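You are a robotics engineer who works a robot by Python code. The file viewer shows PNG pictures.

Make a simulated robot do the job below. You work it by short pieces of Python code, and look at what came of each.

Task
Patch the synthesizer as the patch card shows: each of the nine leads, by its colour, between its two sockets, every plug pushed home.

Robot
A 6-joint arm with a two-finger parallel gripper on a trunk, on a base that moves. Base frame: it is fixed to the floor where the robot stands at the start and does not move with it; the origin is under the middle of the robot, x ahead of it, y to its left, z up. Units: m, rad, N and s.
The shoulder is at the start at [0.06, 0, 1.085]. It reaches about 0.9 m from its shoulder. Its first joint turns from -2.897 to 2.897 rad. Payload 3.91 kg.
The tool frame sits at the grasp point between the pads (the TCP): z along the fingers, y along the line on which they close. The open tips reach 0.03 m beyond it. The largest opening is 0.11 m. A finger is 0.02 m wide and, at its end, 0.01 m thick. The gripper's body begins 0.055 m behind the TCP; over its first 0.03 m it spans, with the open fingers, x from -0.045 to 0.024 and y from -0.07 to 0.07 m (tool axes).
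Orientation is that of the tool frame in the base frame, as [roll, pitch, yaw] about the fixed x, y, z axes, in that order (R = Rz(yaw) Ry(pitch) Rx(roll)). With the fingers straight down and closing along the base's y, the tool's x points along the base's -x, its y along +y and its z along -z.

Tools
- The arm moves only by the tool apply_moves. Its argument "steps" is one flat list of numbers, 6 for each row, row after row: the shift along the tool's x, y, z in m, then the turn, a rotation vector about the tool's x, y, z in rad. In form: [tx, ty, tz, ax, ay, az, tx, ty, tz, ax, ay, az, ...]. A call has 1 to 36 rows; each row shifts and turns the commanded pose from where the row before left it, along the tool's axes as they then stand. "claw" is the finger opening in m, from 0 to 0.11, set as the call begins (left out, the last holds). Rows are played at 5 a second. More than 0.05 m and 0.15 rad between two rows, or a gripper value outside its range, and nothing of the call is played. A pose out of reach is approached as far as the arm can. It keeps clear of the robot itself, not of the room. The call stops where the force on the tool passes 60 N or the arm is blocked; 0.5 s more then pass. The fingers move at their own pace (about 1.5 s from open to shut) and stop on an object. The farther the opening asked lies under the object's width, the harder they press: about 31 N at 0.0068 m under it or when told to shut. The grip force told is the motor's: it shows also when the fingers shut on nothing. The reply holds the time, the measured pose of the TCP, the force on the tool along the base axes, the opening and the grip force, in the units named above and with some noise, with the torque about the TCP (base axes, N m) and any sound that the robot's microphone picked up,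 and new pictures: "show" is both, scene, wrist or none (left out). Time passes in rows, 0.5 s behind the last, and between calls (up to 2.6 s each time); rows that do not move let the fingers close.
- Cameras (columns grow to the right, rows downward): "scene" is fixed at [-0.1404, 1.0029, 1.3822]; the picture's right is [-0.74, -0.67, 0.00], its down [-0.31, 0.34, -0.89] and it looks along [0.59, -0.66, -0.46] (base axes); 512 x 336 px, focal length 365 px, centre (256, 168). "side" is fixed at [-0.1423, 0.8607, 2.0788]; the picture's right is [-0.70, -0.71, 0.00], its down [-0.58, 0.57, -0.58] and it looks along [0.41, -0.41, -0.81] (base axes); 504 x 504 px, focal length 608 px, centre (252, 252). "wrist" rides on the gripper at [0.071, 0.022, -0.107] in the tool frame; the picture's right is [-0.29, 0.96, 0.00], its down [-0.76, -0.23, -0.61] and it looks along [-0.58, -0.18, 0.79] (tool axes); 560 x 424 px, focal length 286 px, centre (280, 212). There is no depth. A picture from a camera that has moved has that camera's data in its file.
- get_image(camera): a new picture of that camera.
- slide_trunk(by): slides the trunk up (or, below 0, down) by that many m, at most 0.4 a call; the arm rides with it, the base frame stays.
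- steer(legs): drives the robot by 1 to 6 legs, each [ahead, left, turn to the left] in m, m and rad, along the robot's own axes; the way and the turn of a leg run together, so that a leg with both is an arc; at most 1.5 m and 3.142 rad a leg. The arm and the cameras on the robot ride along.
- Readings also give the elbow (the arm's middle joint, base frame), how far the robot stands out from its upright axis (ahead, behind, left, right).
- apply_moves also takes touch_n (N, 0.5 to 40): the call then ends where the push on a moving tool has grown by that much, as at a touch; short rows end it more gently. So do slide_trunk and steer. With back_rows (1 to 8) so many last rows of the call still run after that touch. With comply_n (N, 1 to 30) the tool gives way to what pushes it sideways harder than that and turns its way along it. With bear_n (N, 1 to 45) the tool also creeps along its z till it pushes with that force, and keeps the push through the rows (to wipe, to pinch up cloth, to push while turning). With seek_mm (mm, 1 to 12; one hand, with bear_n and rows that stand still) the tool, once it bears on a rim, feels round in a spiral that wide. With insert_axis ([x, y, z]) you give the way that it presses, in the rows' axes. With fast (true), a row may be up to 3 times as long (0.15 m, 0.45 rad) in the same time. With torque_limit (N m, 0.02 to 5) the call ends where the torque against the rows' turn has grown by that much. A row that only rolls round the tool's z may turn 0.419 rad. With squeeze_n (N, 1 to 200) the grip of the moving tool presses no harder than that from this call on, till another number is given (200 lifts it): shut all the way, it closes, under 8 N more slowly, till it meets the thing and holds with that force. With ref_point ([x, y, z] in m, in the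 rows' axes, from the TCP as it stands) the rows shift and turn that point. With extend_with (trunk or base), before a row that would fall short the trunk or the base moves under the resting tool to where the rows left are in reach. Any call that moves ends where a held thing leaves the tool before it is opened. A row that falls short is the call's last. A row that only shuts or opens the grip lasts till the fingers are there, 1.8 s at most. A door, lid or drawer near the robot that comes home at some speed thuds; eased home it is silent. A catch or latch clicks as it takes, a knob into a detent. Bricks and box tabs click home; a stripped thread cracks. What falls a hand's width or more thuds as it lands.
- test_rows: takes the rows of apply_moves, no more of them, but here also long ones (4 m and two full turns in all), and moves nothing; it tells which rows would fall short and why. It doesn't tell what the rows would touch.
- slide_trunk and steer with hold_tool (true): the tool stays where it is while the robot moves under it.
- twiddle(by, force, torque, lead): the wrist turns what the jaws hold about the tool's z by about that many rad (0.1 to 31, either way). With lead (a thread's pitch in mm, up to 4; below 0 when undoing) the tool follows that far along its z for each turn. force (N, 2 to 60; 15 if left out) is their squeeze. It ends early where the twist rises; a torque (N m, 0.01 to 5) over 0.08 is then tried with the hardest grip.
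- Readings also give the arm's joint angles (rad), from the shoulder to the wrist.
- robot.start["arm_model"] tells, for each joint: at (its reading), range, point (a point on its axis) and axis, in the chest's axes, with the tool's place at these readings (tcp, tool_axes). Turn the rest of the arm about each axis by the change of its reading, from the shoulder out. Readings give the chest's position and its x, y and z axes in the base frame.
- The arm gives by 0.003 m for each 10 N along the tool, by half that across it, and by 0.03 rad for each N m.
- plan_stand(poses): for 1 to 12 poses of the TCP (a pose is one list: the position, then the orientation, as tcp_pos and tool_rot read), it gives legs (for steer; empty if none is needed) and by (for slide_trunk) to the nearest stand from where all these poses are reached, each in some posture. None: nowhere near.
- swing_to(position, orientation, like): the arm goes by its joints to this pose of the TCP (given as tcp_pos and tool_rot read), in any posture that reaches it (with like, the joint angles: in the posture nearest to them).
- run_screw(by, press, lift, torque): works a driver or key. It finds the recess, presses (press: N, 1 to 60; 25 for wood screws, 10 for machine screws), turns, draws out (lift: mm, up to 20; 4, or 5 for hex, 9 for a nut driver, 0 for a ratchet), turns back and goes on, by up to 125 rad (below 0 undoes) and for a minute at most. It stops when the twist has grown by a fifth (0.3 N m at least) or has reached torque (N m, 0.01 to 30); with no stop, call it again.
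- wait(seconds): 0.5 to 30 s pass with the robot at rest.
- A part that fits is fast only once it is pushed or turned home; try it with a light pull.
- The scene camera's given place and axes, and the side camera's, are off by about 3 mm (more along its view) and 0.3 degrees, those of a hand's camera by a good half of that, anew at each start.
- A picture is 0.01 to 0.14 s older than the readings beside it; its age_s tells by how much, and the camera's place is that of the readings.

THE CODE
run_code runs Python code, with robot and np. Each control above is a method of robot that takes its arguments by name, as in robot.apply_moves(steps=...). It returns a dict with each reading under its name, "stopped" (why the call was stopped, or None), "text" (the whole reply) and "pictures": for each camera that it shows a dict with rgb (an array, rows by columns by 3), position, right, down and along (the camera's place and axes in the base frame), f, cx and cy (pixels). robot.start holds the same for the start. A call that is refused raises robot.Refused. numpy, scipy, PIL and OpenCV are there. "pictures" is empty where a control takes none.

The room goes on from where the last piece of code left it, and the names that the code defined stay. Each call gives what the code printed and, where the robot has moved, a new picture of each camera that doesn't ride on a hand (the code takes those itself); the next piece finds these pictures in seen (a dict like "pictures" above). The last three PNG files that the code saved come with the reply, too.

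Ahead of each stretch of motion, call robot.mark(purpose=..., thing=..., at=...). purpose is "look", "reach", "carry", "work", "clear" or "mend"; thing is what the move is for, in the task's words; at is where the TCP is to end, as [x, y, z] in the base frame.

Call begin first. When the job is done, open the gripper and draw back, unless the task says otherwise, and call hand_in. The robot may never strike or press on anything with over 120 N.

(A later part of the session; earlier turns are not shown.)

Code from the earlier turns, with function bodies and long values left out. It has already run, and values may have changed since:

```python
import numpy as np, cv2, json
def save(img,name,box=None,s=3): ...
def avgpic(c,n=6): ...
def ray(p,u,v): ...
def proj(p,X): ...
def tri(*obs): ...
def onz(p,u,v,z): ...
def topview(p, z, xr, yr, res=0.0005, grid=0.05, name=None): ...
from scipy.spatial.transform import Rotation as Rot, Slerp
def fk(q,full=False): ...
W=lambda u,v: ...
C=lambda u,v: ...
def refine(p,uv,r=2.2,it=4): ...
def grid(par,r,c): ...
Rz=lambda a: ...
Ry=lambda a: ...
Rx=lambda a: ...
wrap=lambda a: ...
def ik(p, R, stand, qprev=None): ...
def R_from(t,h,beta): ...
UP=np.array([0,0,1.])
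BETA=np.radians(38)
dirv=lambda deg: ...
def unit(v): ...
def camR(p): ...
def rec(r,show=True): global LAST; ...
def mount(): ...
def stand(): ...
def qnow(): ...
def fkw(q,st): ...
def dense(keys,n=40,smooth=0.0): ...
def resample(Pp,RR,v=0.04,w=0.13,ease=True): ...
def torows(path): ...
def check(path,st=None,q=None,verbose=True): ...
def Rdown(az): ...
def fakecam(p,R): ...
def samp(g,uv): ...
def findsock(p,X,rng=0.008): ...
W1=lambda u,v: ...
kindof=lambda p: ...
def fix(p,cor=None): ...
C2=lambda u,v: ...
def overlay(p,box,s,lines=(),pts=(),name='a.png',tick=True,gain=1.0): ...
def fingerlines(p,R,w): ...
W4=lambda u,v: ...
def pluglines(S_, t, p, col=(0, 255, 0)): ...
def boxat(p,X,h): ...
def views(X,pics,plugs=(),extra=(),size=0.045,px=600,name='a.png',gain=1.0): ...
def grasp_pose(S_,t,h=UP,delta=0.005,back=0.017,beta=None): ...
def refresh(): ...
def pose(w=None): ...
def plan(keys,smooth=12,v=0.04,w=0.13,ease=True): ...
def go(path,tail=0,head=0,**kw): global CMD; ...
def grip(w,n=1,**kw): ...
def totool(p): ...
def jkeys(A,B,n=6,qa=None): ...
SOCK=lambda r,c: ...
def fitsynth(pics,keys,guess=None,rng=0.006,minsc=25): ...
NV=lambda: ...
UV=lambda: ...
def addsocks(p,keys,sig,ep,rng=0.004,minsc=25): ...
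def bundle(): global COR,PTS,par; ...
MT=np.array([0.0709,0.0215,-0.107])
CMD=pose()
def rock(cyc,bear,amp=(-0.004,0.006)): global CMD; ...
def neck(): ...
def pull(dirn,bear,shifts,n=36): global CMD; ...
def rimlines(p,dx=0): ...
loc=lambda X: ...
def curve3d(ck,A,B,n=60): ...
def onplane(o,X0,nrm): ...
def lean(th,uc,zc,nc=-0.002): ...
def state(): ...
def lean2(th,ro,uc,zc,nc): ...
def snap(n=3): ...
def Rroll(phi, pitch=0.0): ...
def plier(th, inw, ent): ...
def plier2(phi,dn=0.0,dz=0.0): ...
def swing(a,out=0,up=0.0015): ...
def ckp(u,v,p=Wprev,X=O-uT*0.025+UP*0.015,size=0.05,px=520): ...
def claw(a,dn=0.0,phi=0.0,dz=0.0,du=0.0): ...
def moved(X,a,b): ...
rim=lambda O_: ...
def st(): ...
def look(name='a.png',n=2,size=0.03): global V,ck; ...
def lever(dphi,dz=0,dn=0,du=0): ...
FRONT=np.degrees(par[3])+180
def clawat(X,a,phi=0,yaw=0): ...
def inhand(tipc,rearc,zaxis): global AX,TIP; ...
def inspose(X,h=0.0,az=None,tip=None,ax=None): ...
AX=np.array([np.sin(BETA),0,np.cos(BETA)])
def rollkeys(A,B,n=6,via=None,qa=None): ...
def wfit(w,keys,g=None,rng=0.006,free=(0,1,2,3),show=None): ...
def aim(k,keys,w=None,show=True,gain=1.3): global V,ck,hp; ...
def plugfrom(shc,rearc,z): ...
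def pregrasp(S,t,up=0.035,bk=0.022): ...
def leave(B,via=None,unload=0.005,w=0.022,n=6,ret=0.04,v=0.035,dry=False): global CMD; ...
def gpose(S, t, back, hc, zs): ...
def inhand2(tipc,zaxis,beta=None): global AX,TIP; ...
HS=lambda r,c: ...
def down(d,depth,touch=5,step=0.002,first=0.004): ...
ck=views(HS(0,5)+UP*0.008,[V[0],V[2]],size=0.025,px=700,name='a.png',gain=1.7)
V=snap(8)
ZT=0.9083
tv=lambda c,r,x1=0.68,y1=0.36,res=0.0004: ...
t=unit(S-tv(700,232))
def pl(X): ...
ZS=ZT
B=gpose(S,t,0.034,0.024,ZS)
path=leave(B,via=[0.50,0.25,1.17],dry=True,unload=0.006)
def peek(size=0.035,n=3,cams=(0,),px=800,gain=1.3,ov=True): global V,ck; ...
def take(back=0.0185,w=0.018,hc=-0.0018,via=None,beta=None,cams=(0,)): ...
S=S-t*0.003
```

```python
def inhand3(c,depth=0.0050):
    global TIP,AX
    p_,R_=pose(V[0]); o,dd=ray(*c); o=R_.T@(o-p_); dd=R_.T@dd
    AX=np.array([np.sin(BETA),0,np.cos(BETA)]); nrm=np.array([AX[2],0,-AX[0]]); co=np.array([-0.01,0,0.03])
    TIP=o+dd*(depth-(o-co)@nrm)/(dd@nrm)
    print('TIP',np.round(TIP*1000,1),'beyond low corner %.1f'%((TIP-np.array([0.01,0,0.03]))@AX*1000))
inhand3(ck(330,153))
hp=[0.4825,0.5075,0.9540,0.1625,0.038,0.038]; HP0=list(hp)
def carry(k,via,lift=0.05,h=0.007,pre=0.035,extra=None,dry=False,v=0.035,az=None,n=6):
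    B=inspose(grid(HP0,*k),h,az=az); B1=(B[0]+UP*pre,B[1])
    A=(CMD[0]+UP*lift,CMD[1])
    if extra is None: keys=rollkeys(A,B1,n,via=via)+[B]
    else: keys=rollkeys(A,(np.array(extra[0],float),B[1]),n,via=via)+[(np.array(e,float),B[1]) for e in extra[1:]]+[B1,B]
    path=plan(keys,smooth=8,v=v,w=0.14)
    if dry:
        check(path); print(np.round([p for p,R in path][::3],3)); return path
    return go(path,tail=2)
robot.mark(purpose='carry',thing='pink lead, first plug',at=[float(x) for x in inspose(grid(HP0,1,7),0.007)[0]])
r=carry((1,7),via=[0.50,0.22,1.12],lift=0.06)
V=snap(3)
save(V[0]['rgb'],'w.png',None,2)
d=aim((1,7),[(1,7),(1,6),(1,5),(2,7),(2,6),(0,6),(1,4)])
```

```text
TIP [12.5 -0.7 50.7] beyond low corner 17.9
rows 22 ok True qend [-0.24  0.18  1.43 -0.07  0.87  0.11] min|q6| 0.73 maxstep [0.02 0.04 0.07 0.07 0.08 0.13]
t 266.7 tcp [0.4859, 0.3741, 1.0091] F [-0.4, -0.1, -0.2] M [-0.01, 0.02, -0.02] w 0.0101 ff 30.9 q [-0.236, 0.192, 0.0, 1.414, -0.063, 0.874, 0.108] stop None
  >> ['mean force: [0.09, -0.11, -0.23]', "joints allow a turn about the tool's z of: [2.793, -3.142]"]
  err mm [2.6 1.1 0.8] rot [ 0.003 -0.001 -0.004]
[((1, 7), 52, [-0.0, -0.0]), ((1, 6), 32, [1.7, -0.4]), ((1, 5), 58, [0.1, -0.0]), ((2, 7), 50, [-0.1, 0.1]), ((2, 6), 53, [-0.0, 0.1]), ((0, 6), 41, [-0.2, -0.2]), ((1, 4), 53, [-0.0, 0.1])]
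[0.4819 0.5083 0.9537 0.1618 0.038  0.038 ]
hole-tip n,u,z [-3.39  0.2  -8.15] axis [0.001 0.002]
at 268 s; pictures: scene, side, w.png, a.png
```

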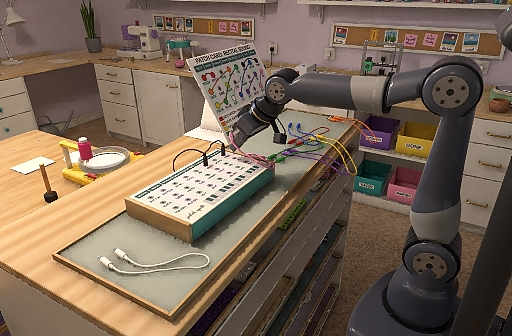

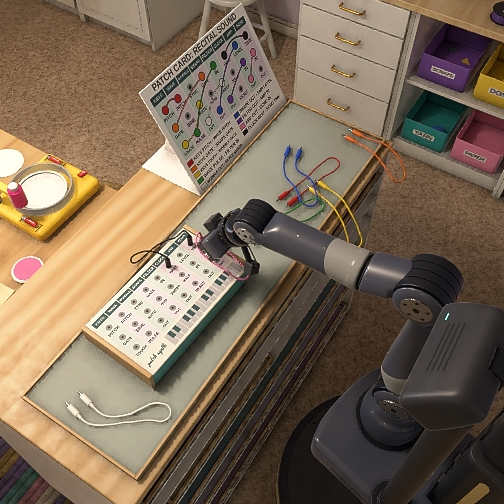

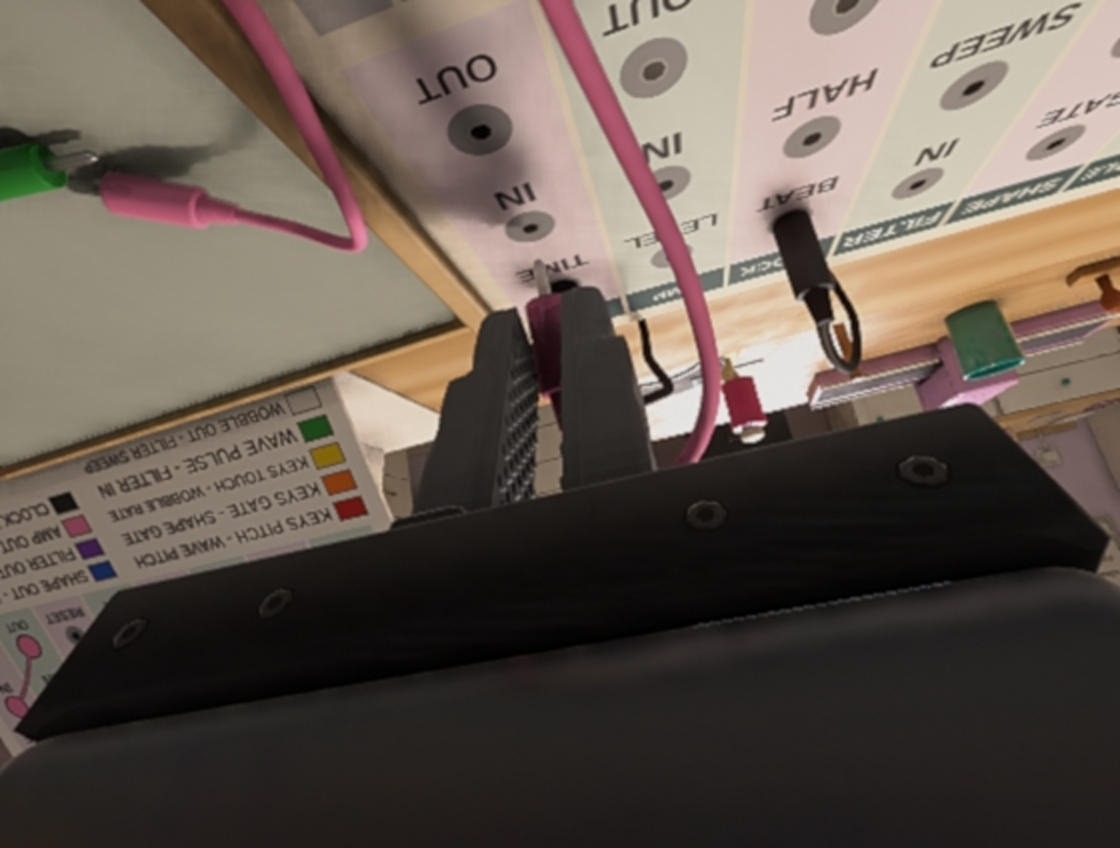

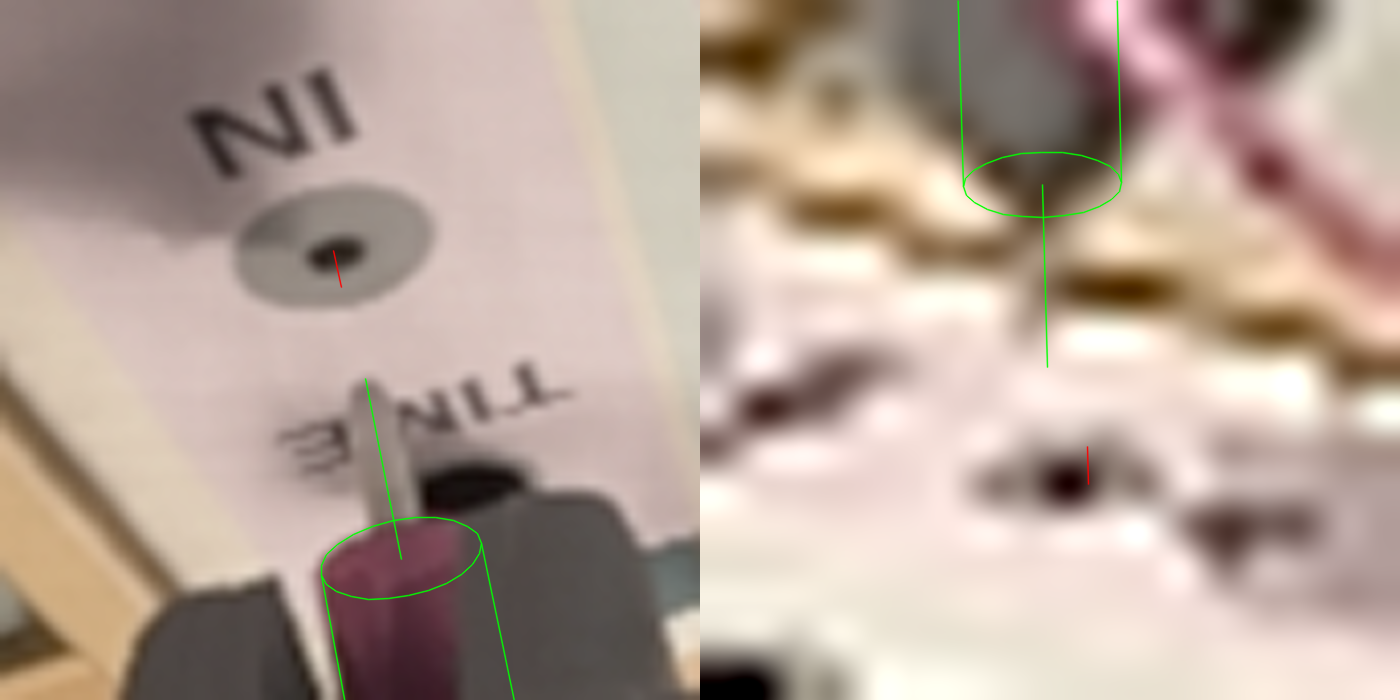

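```python
def insert(d,push=0.0135):
    z0=pose()[0][2]; h=-d[2]
    r=down(d,0.008,touch=4)
    got=z0-pose()[0][2]-h; print('depth %.1f'%(got*1000))
    if got<0.0045 : return r,False
    p1,R0=CMD; left=0.0145-got+0.0062
    n=int(np.ceil(left/0.002)); path=[CMD]+[(p1-UP*left*(i+1)/n,R0) for i in range(n)]
    r=go(path,tail=0,touch_n=18); print('depth %.1f'%((z0-pose()[0][2]-h)*1000))
    return r,'snap' in r['text']
def seat(k,cams=(0,2)):
    global V,ck
    V=snap(3); ck=views(grid(HP0,*k)+UP*0.008,[V[i] for i in cams],size=0.025,px=600,name='a.png',gain=1.5)
robot.mark(purpose='work',thing='pink lead, first plug into ECHO IN',at=[float(x) for x in CMD[0]+d-UP*0.014])
r,ok=insert(d); print(ok)
seat((1,7))
ck2=views(np.array([0.48,0.30,0.93]),V[1:],size=0.11,px=800,name='b.png',gain=1.1)
```

```text
rows 8 ok True qend [-0.24  0.18  1.48 -0.07  0.83  0.12] min|q6| 0.83 maxstep [0.01 0.02 0.03 0.01 0.01 0.  ]
t 269.9 tcp [0.4832, 0.3739, 0.9995] F [1.9, 0.3, 1.6] M [0.01, -0.12, -0.02] w 0.0101 ff 30.1 q [-0.237, 0.183, 0.0, 1.456, -0.066, 0.836, 0.113] stop stopped in row 7: the force on the tool changed by as much as was asked; the commanded pose now lies on the row's line, as far along as the tool got
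  >> ["joints allow a turn about the tool's z of: [2.793, -3.142]", "stopped in row 7: the force on the tool changed by as much as was asked; the commanded pose now lies on the row's line, as far along as the tool got"]
  err mm [1.9 0.7 7.6] rot [ 0.004 -0.008 -0.004]
depth 1.2
False
at 270 s; pictures: scene, side, a.png, b.png
```

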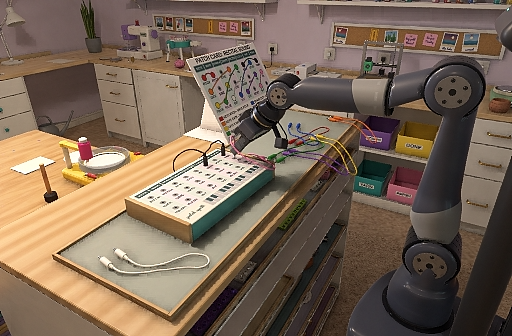

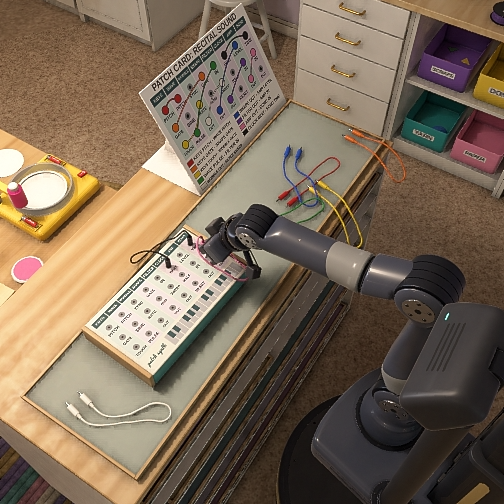

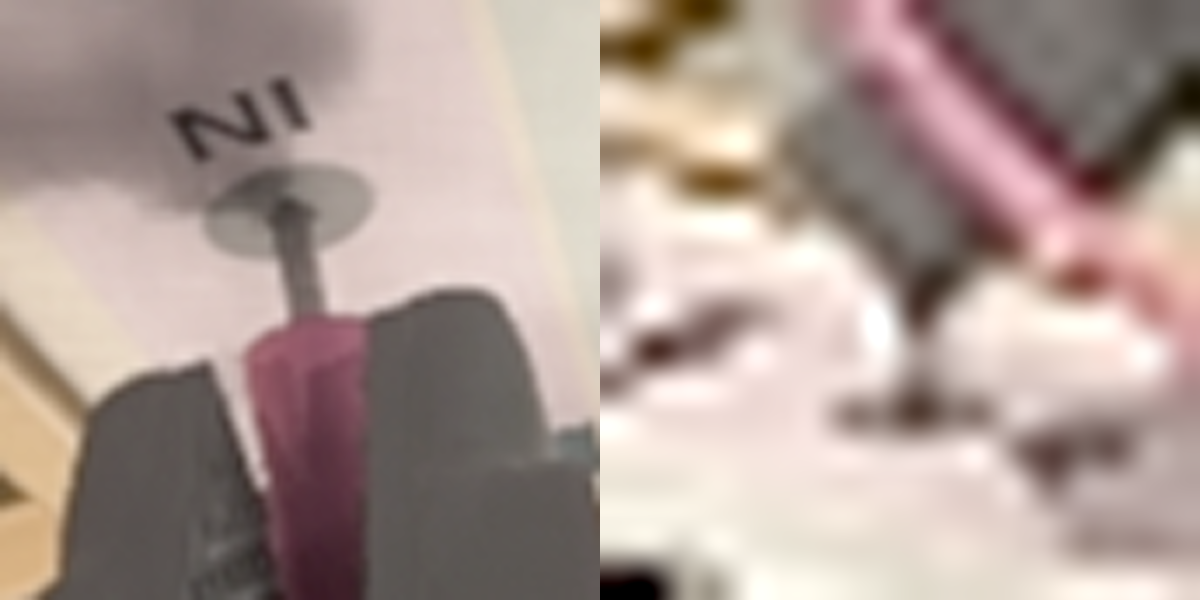

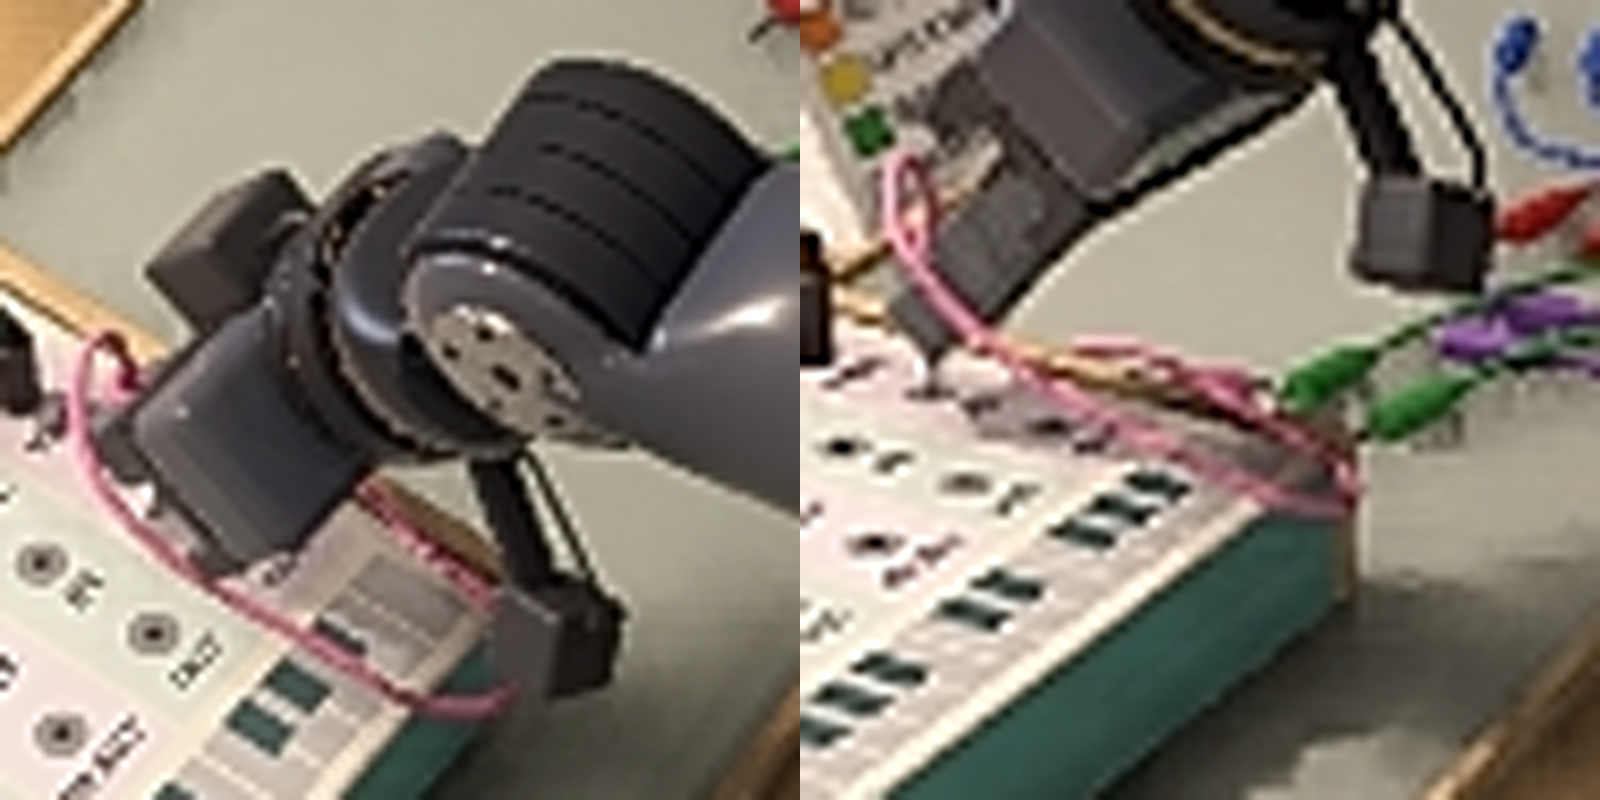

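```python
z0=pose()[0][2]
p0,R0=CMD; q0=p0+NV()*0.0006
r=go([CMD]+[(q0-UP*z/1000,R0) for z in np.arange(1.5,12.1,1.5)],tail=0,touch_n=9)
print('went',(z0-pose()[0][2])*1000)
seat((1,7))
```

```text
rows 8 ok True qend [-0.24  0.19  1.49 -0.07  0.8   0.12] min|q6| 0.80 maxstep [0.01 0.   0.   0.01 0.   0.01]
t 272.4 tcp [0.4828, 0.3722, 0.9913] F [3.9, 1.0, 7.3] M [0.1, -0.31, 0.03] w 0.0104 ff 31.4 q [-0.236, 0.183, 0.0, 1.485, -0.066, 0.794, 0.113] stop None
  >> ["joints allow a turn about the tool's z of: [2.793, -3.142]"]
  err mm [ 1.  -0.5  3.4] rot [ 0.003 -0.011  0.   ]
went 8.614911456769402
at 272 s; pictures: scene, side, a.png
```

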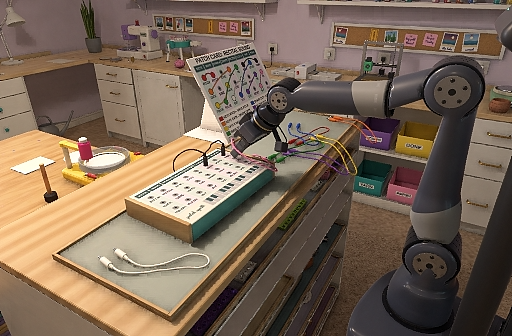

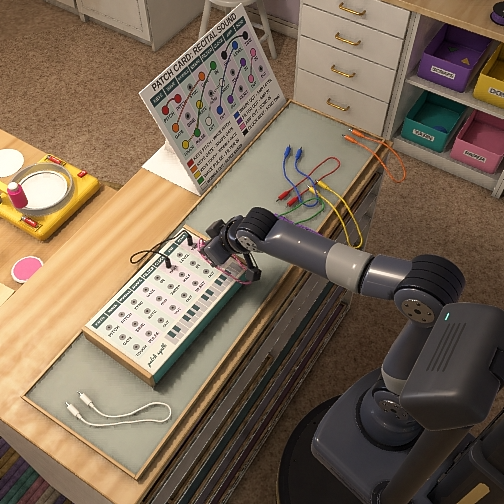

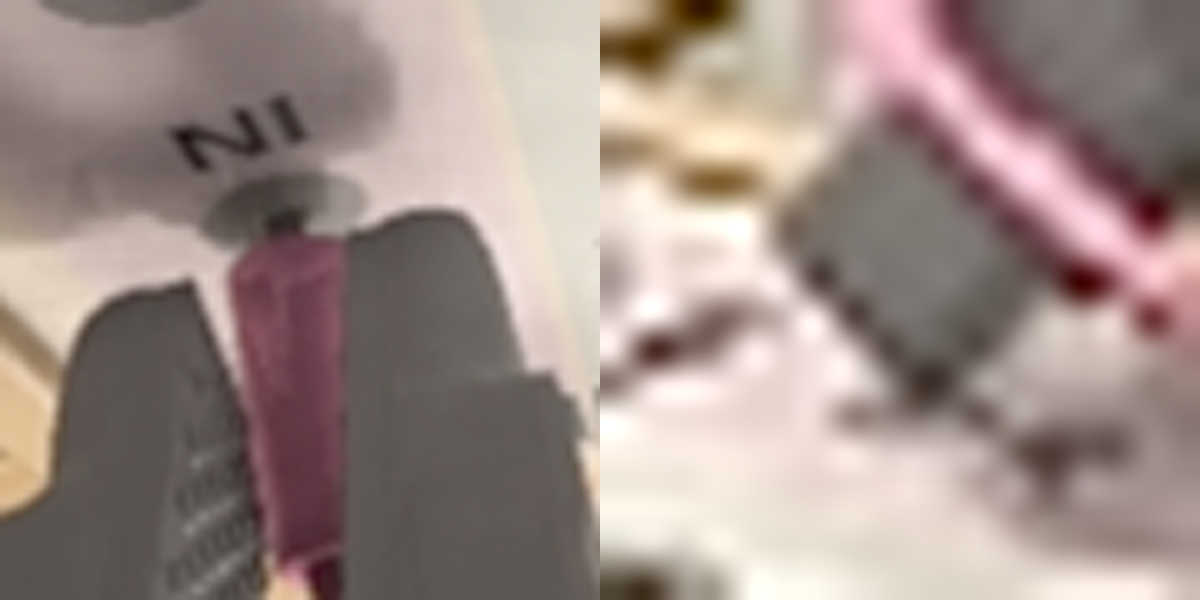

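```python
p0,R0=CMD; q0=p0+NV()*0.0008
r=go([CMD]+[(q0-UP*z/1000,R0) for z in np.arange(2,8.1,2)],tail=0,touch_n=14)
print('went',(z0-pose()[0][2])*1000)
seat((1,7))
save(V[0]['rgb'],'w.png',None,2)
```

```text
rows 4 ok True qend [-0.24  0.19  1.5  -0.08  0.78  0.13] min|q6| 0.78 maxstep [0.01 0.01 0.   0.01 0.01 0.01]
t 273.4 tcp [0.4827, 0.3726, 0.9855] F [0.1, 0.7, 13.2] M [0.1, -0.21, 0.05] w 0.0104 ff 30.6 q [-0.236, 0.188, 0.0, 1.496, -0.066, 0.778, 0.115] stop None
  >> ["joints allow a turn about the tool's z of: [2.793, -3.142]", 'heard: snap']
  err mm [-0.9  0.3  5.2] rot [ 0.003 -0.009  0.004]
went 14.838257104648145
at 274 s; pictures: scene, side, a.png, w.png
```

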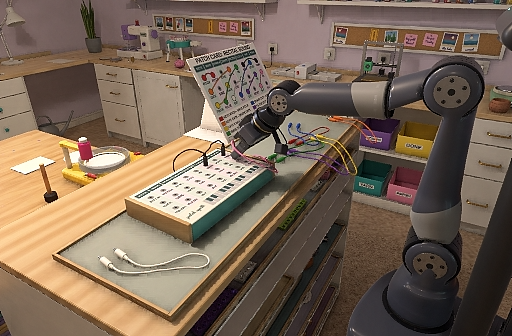

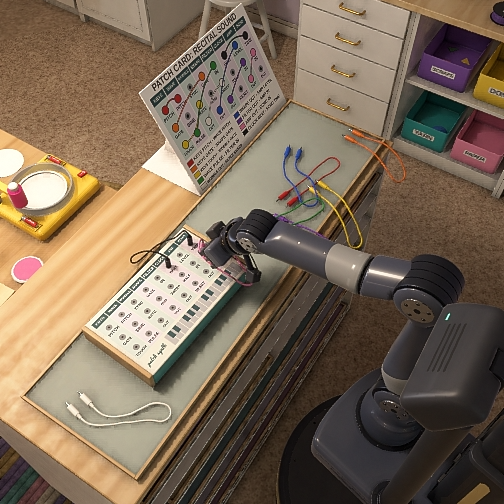

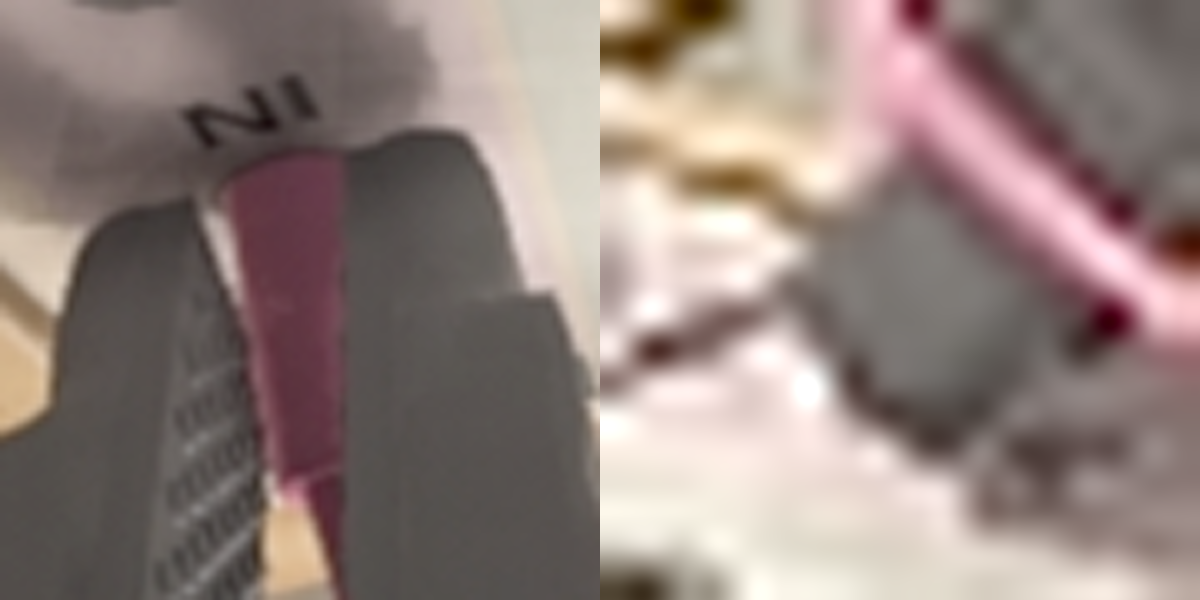

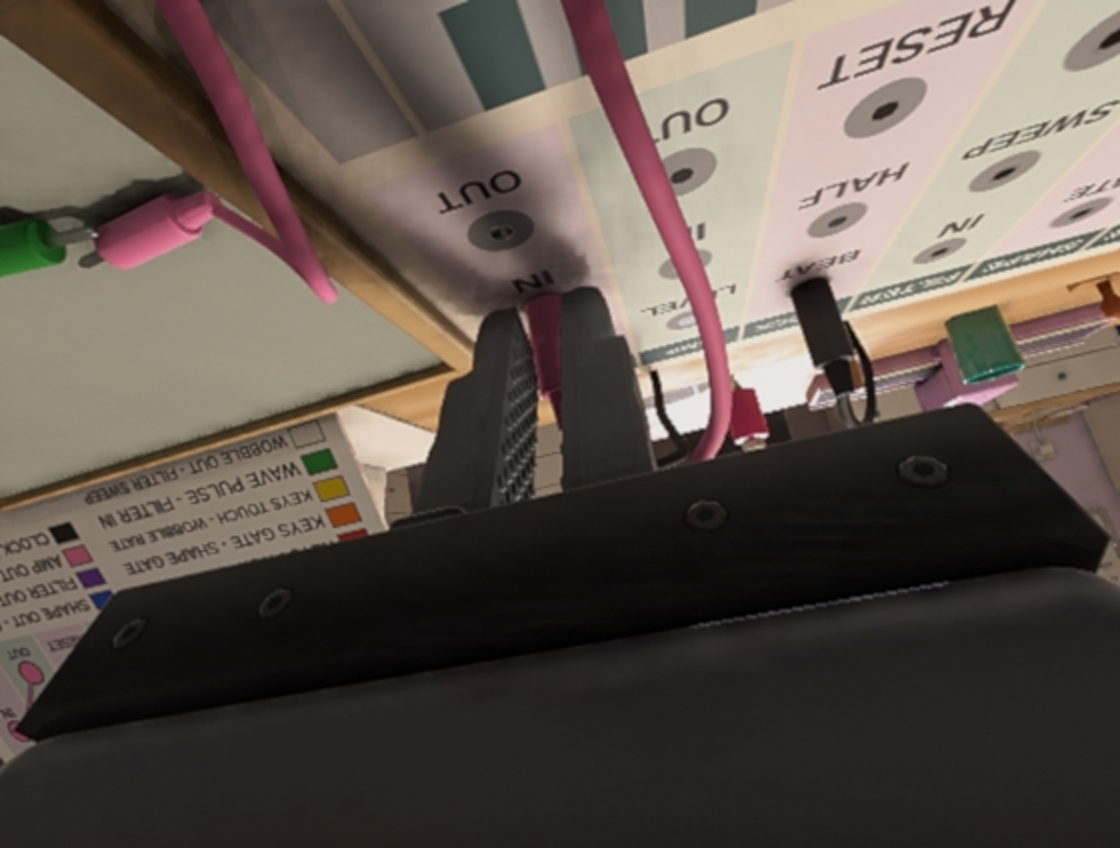

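```python
fw=fix(V[0]); ZS=ZT
S,t=plugfrom((fw,110/2,248/2),(fw,185/2,217/2),ZT+0.0052)
print('tip',onz(fw,80/2,265/2,ZT+0.005),'green tip',onz(fw,98/2,234/2,ZT+0.005),'green sh',onz(fw,45/2,243/2,ZT+0.005))
ck=views(S-t*0.012,V,plugs=[(S,t)],size=0.05,px=600,name='a.png',gain=1.3)
def R2(t,beta):
    return R_from(t,UP,np.radians(beta))@np.diag([-1.,-1,1])
def gpose2(S,t,back,hc,zs,beta=82):
    # back: where the finger's middle crosses the plug's axis; hc: height of the finger's lowest edge
    t=unit(t*[1,1,0]); R=R2(t,beta); b=np.radians(beta)
    zc_=zs+hc+0.010*np.cos(b)            # height of the middle of the finger's end
    E=np.array([S[0],S[1],zc_])-t*back+t*(0.0052-(hc+0.010*np.cos(b)))/np.tan(b)
    return (E-R[:,2]*0.03,R)
def inspose(X,h=0.0,az=None,tip=None,ax=None):
    tip=TIP if tip is None else tip; ax=AX if ax is None else ax
    az=FRONT if az is None else az
    b=np.arctan2(ax[0],ax[2]); R=R_from(-UP,dirv(az+(180 if b<0 else 0)),b)
    a=R@unit(ax); R=Rot.from_rotvec(np.cross(a,-UP)).as_matrix()@R
    return (X+UP*h-R@tip,R)
G=gpose2(S,t,0.015,0,ZT); print(np.round(ik(*G,stand()),2))
b=np.radians(82); ax2=np.array([-np.sin(b),0,np.cos(b)]); tip2=np.array([0,0,0.026])+ax2*0.029
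for k in [(2,6),(2,4),(2,2),(2,0)]:
    for daz in (-20,0,20):
        I=inspose(grid(HP0,*k),-0.014,az=FRONT+daz,tip=tip2,ax=ax2); print(k,daz,np.round(I[0],3),np.round(ik(*I,stand()),2).tolist())
```

```text
S [0.4933 0.2621 0.9135] az -77.8 len 26.1
tip [0.4977 0.2494 0.9133] green tip [0.4873 0.2638 0.9133] green sh [0.4865 0.25   0.9133]
[[-0.09  0.52  1.08 -0.14  1.53  1.45]
 [-0.09  0.52  1.08  3.   -1.53 -1.69]]
(2, 6) -20 [0.435 0.412 0.973] [[-0.66, 0.19, 1.97, -1.89, 0.9, -0.93], [-0.66, 0.19, 1.97, 1.25, -0.9, 2.22]]
(2, 6) 0 [0.435 0.404 0.973] [[-0.42, 0.08, 2.08, -2.6, 0.51, -0.45], [-0.42, 0.08, 2.08, 0.55, -0.51, 2.69]]
(2, 6) 20 [0.438 0.395 0.973] [[-0.12, 0.09, 2.07, 2.38, 0.58, 0.61], [-0.12, 0.09, 2.07, -0.76, -0.58, -2.53]]
(2, 4) -20 [0.423 0.487 0.973] [[-0.85, 0.3, 1.84, -1.74, 1.05, -1.0], [-0.85, 0.3, 1.84, 1.4, -1.05, 2.14]]
(2, 4) 0 [0.423 0.479 0.973] [[-0.67, 0.16, 2.0, -2.21, 0.66, -0.74], [-0.67, 0.16, 2.0, 0.93, -0.66, 2.4]]
(2, 4) 20 [0.426 0.47  0.973] [[-0.4, 0.11, 2.05, 2.9, 0.47, 0.2], [-0.4, 0.11, 2.05, -0.24, -0.47, -2.94]]
(2, 2) -20 [0.41  0.562 0.973] [[-1.0, 0.42, 1.67, -1.64, 1.17, -1.07], [-1.0, 0.42, 1.67, 1.51, -1.17, 2.07]]
(2, 2) 0 [0.41  0.554 0.973] [[-0.87, 0.27, 1.87, -1.99, 0.79, -0.89], [-0.87, 0.27, 1.87, 1.16, -0.79, 2.25]]
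(2, 2) 20 [0.413 0.545 0.973] [[-0.65, 0.19, 1.97, -2.83, 0.47, -0.26], [-0.65, 0.19, 1.97, 0.31, -0.47, 2.88]]
(2, 0) -20 [0.398 0.637 0.973] [[-1.11, 0.56, 1.46, -1.56, 1.27, -1.15], [-1.11, 0.56, 1.46, 1.58, -1.27, 2.0]]
(2, 0) 0 [0.398 0.629 0.973] [[-1.02, 0.4, 1.7, -1.83, 0.9, -1.0], [-1.02, 0.4, 1.7, 1.31, -0.9, 2.14]]
(2, 0) 20 [0.401 0.62  0.973] [[-0.84, 0.29, 1.85, -2.43, 0.53, -0.59], [-0.84, 0.29, 1.85, 0.71, -0.53, 2.55]]
at 274 s; pictures: a.png
```

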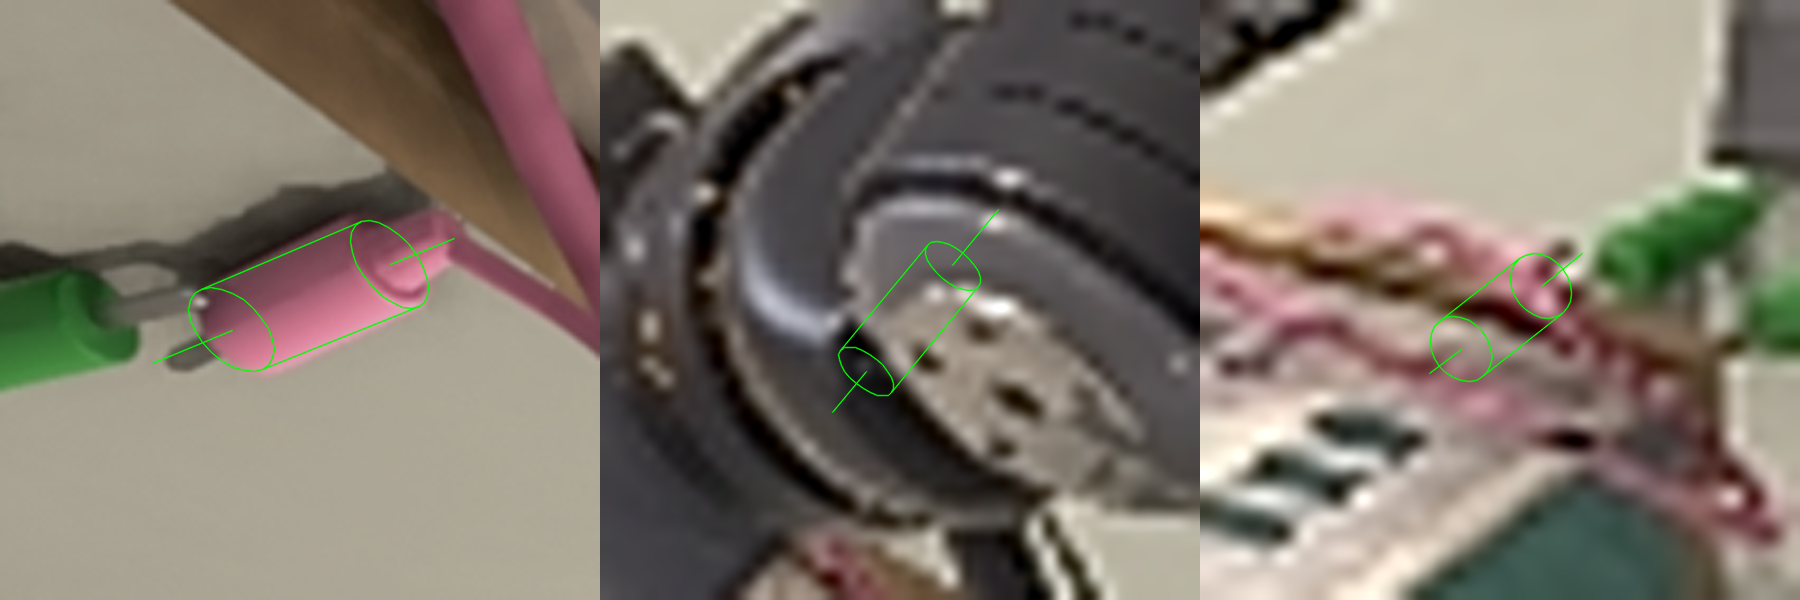

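```python
B=gpose2(S,t,0.015,0.040,ZT,beta=84)
path=leave(B,via=[0.47,0.29,1.13],dry=True,unload=0.005,ret=0.055)
print(np.round([p for p,R in path][::2],3))
robot.mark(purpose='reach',thing='pink lead, second plug',at=[float(x) for x in gpose2(S,t,0.015,0.0,ZT,beta=84)[0]])
r=leave(B,via=[0.47,0.29,1.13],unload=0.005,ret=0.055,w=0.020)
peek(cams=(0,2),size=0.045)
save(V[0]['rgb'],'w.png',None,2)
ck2=views(SOCK(1,7)+UP*0.015,V[1:],size=0.10,px=700,name='b.png',gain=1.1)
```

```text
rows 18 ok True qend [-0.08  0.51  0.96 -0.1   1.65  1.43] min|q6| 0.78 maxstep [0.03 0.04 0.08 0.01 0.12 0.12]
[[0.483 0.374 0.98 ]
 [0.483 0.374 0.985]
 [0.476 0.373 1.   ]
 [0.459 0.359 1.052]
 [0.464 0.336 1.069]
 [0.469 0.318 1.072]
 [0.474 0.303 1.063]
 [0.479 0.292 1.04 ]
 [0.485 0.286 1.005]
 [0.489 0.283 0.979]]
rows 18 ok True qend [-0.08  0.51  0.96 -0.1   1.65  1.43] min|q6| 0.78 maxstep [0.03 0.04 0.08 0.01 0.12 0.12]
t 277.8 tcp [0.49, 0.283, 0.978] F [-0.4, 0.2, 1.1] M [0.0, 0.01, 0.04] w 0.0206 ff 0.1 q [-0.079, 0.517, 0.0, 0.962, -0.105, 1.656, 1.428] stop None
  >> ["joints allow a turn about the tool's z of: [1.571, -4.363]"]
  err mm [ 3.1  0.7 -1. ] rot [-0.001  0.009  0.003]
corner [-8.8  3.  41.1]
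at 278 s; pictures: scene, side, a.png, w.png, b.png
```

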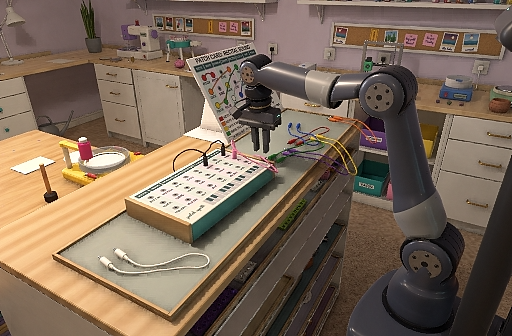

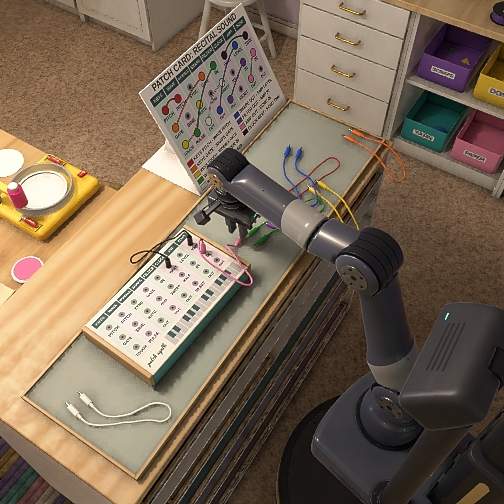

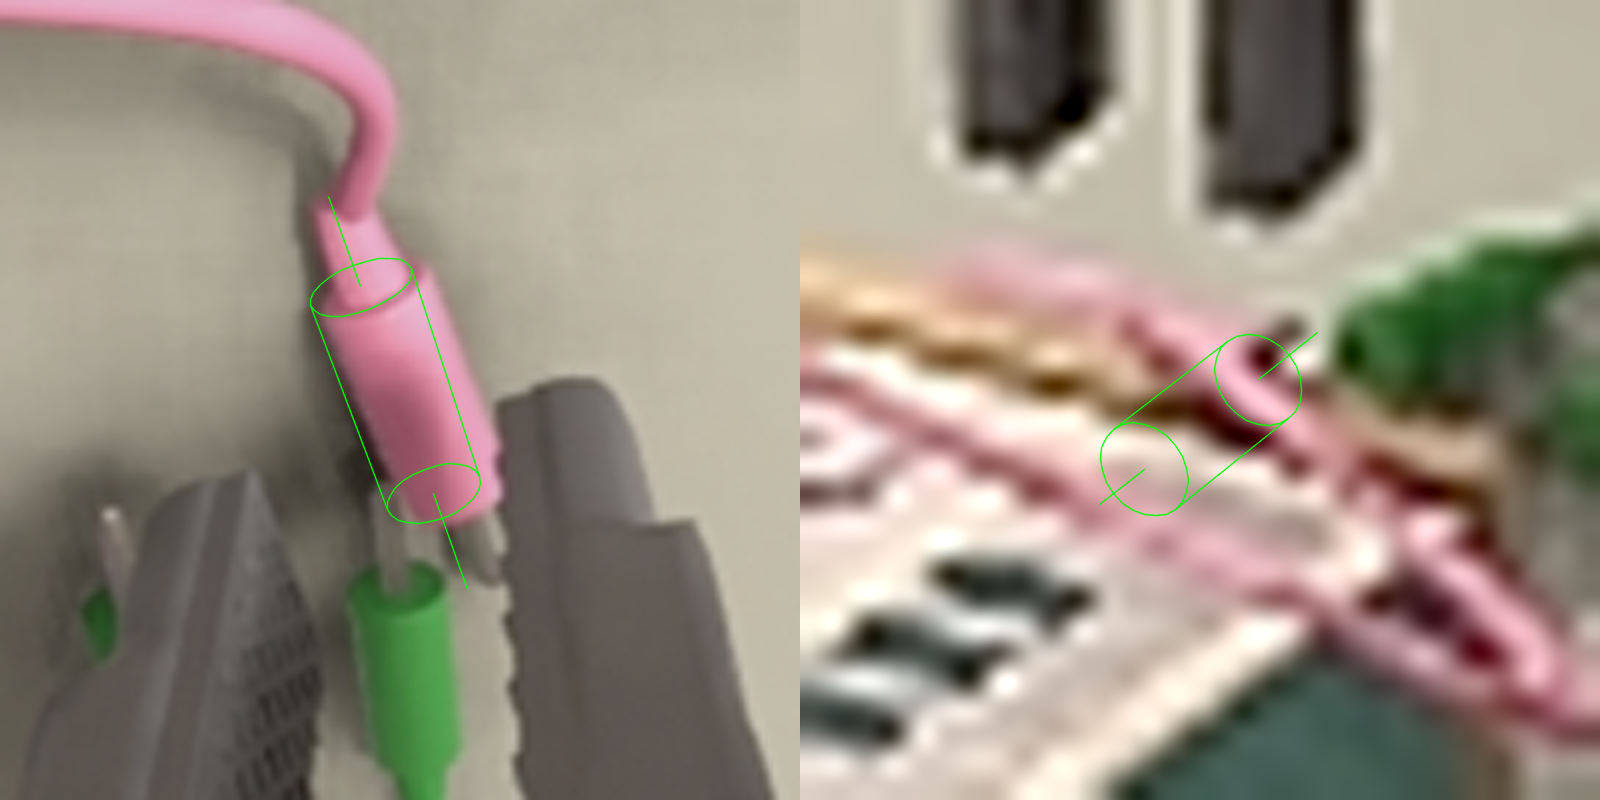

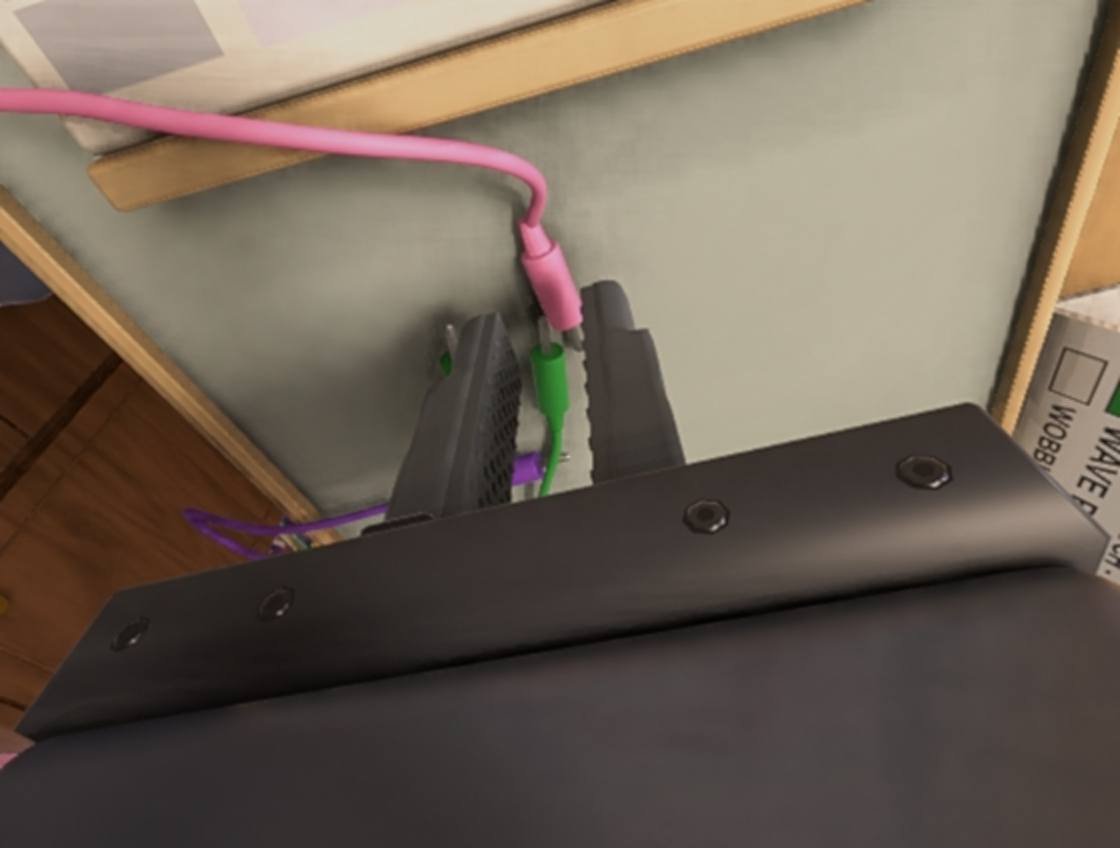

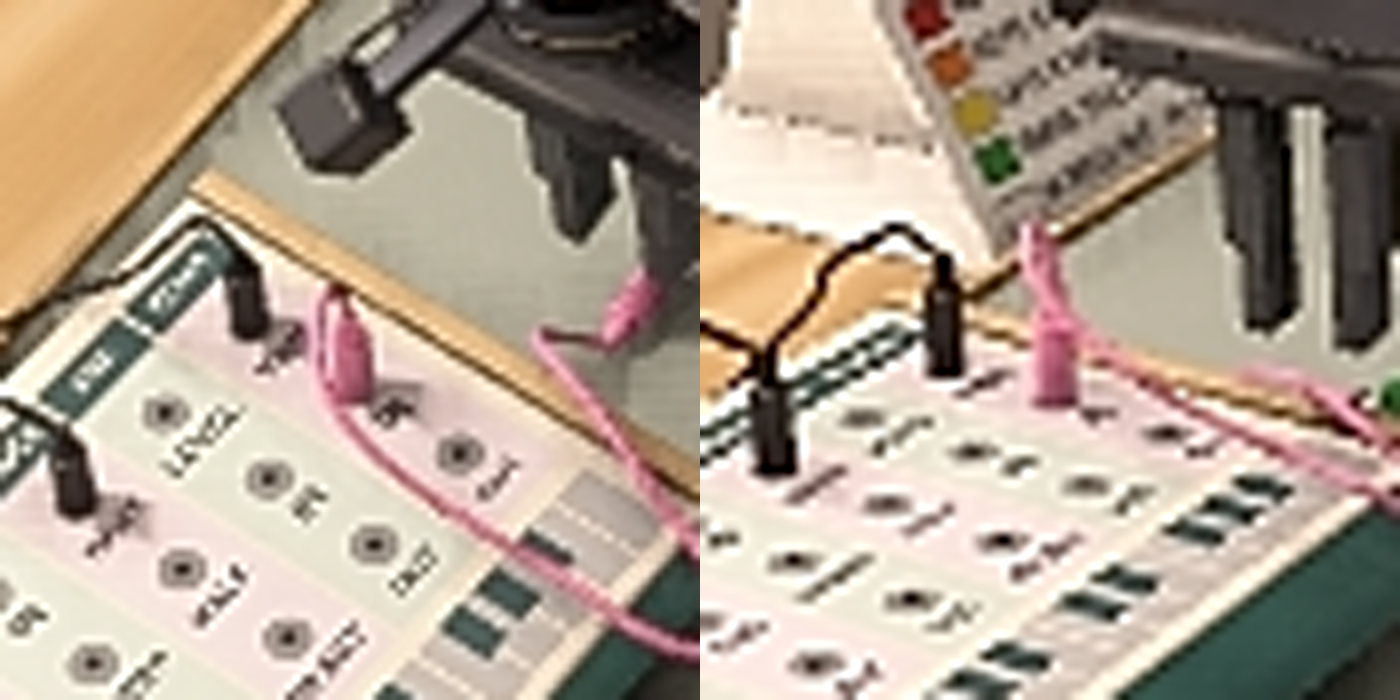

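```python
S,t=plugfrom(ck(462,497),ck(378,288),ZT+0.0052)
b2=84
G=gpose2(S,t,0.0155,-0.0005,ZT,beta=b2)
p_,R_=pose(V[0]); e=(p_-CMD[0])*[1,1,0]; print(e)
G=(G[0]+G[1][:,1]*0.001-e*0.6,G[1])
r=go(plan([(G[0]+UP*0.016,G[1]),G],smooth=2,v=0.011),tail=0,claw=0.018)
r=grip(0.0,1)
peek(cams=(0,2),ov=False)
```

```text
S [0.4965 0.2612 0.9135] az -75.1 len 26.9
[ 0.0031  0.0007 -0.    ]
rows 6 ok True qend [-0.07  0.52  1.08 -0.1   1.53  1.38] min|q6| 1.53 maxstep [0.   0.01 0.02 0.   0.03 0.02]
t 279.2 tcp [0.4912, 0.2775, 0.9392] F [0.1, 0.2, 1.2] M [0.0, -0.01, -0.01] w 0.0176 ff 0.1 q [-0.066, 0.524, 0.0, 1.066, -0.101, 1.539, 1.382] stop None
  >> ["joints allow a turn about the tool's z of: [1.571, -4.363]"]
  err mm [1.  1.  0.4] rot [0.001 0.008 0.001]
t 280.0 tcp [0.4913, 0.2772, 0.9391] F [0.9, 0.9, 2.4] M [0.01, -0.03, -0.01] w 0.0108 ff 30.8 q [-0.066, 0.524, 0.0, 1.066, -0.101, 1.539, 1.381] stop None
  >> ['mean force: [0.14, 0.64, 1.68]', "joints allow a turn about the tool's z of: [1.571, -4.363]"]
corner [-5.7  0.1  1.9]
at 280 s; pictures: scene, side, a.png
```

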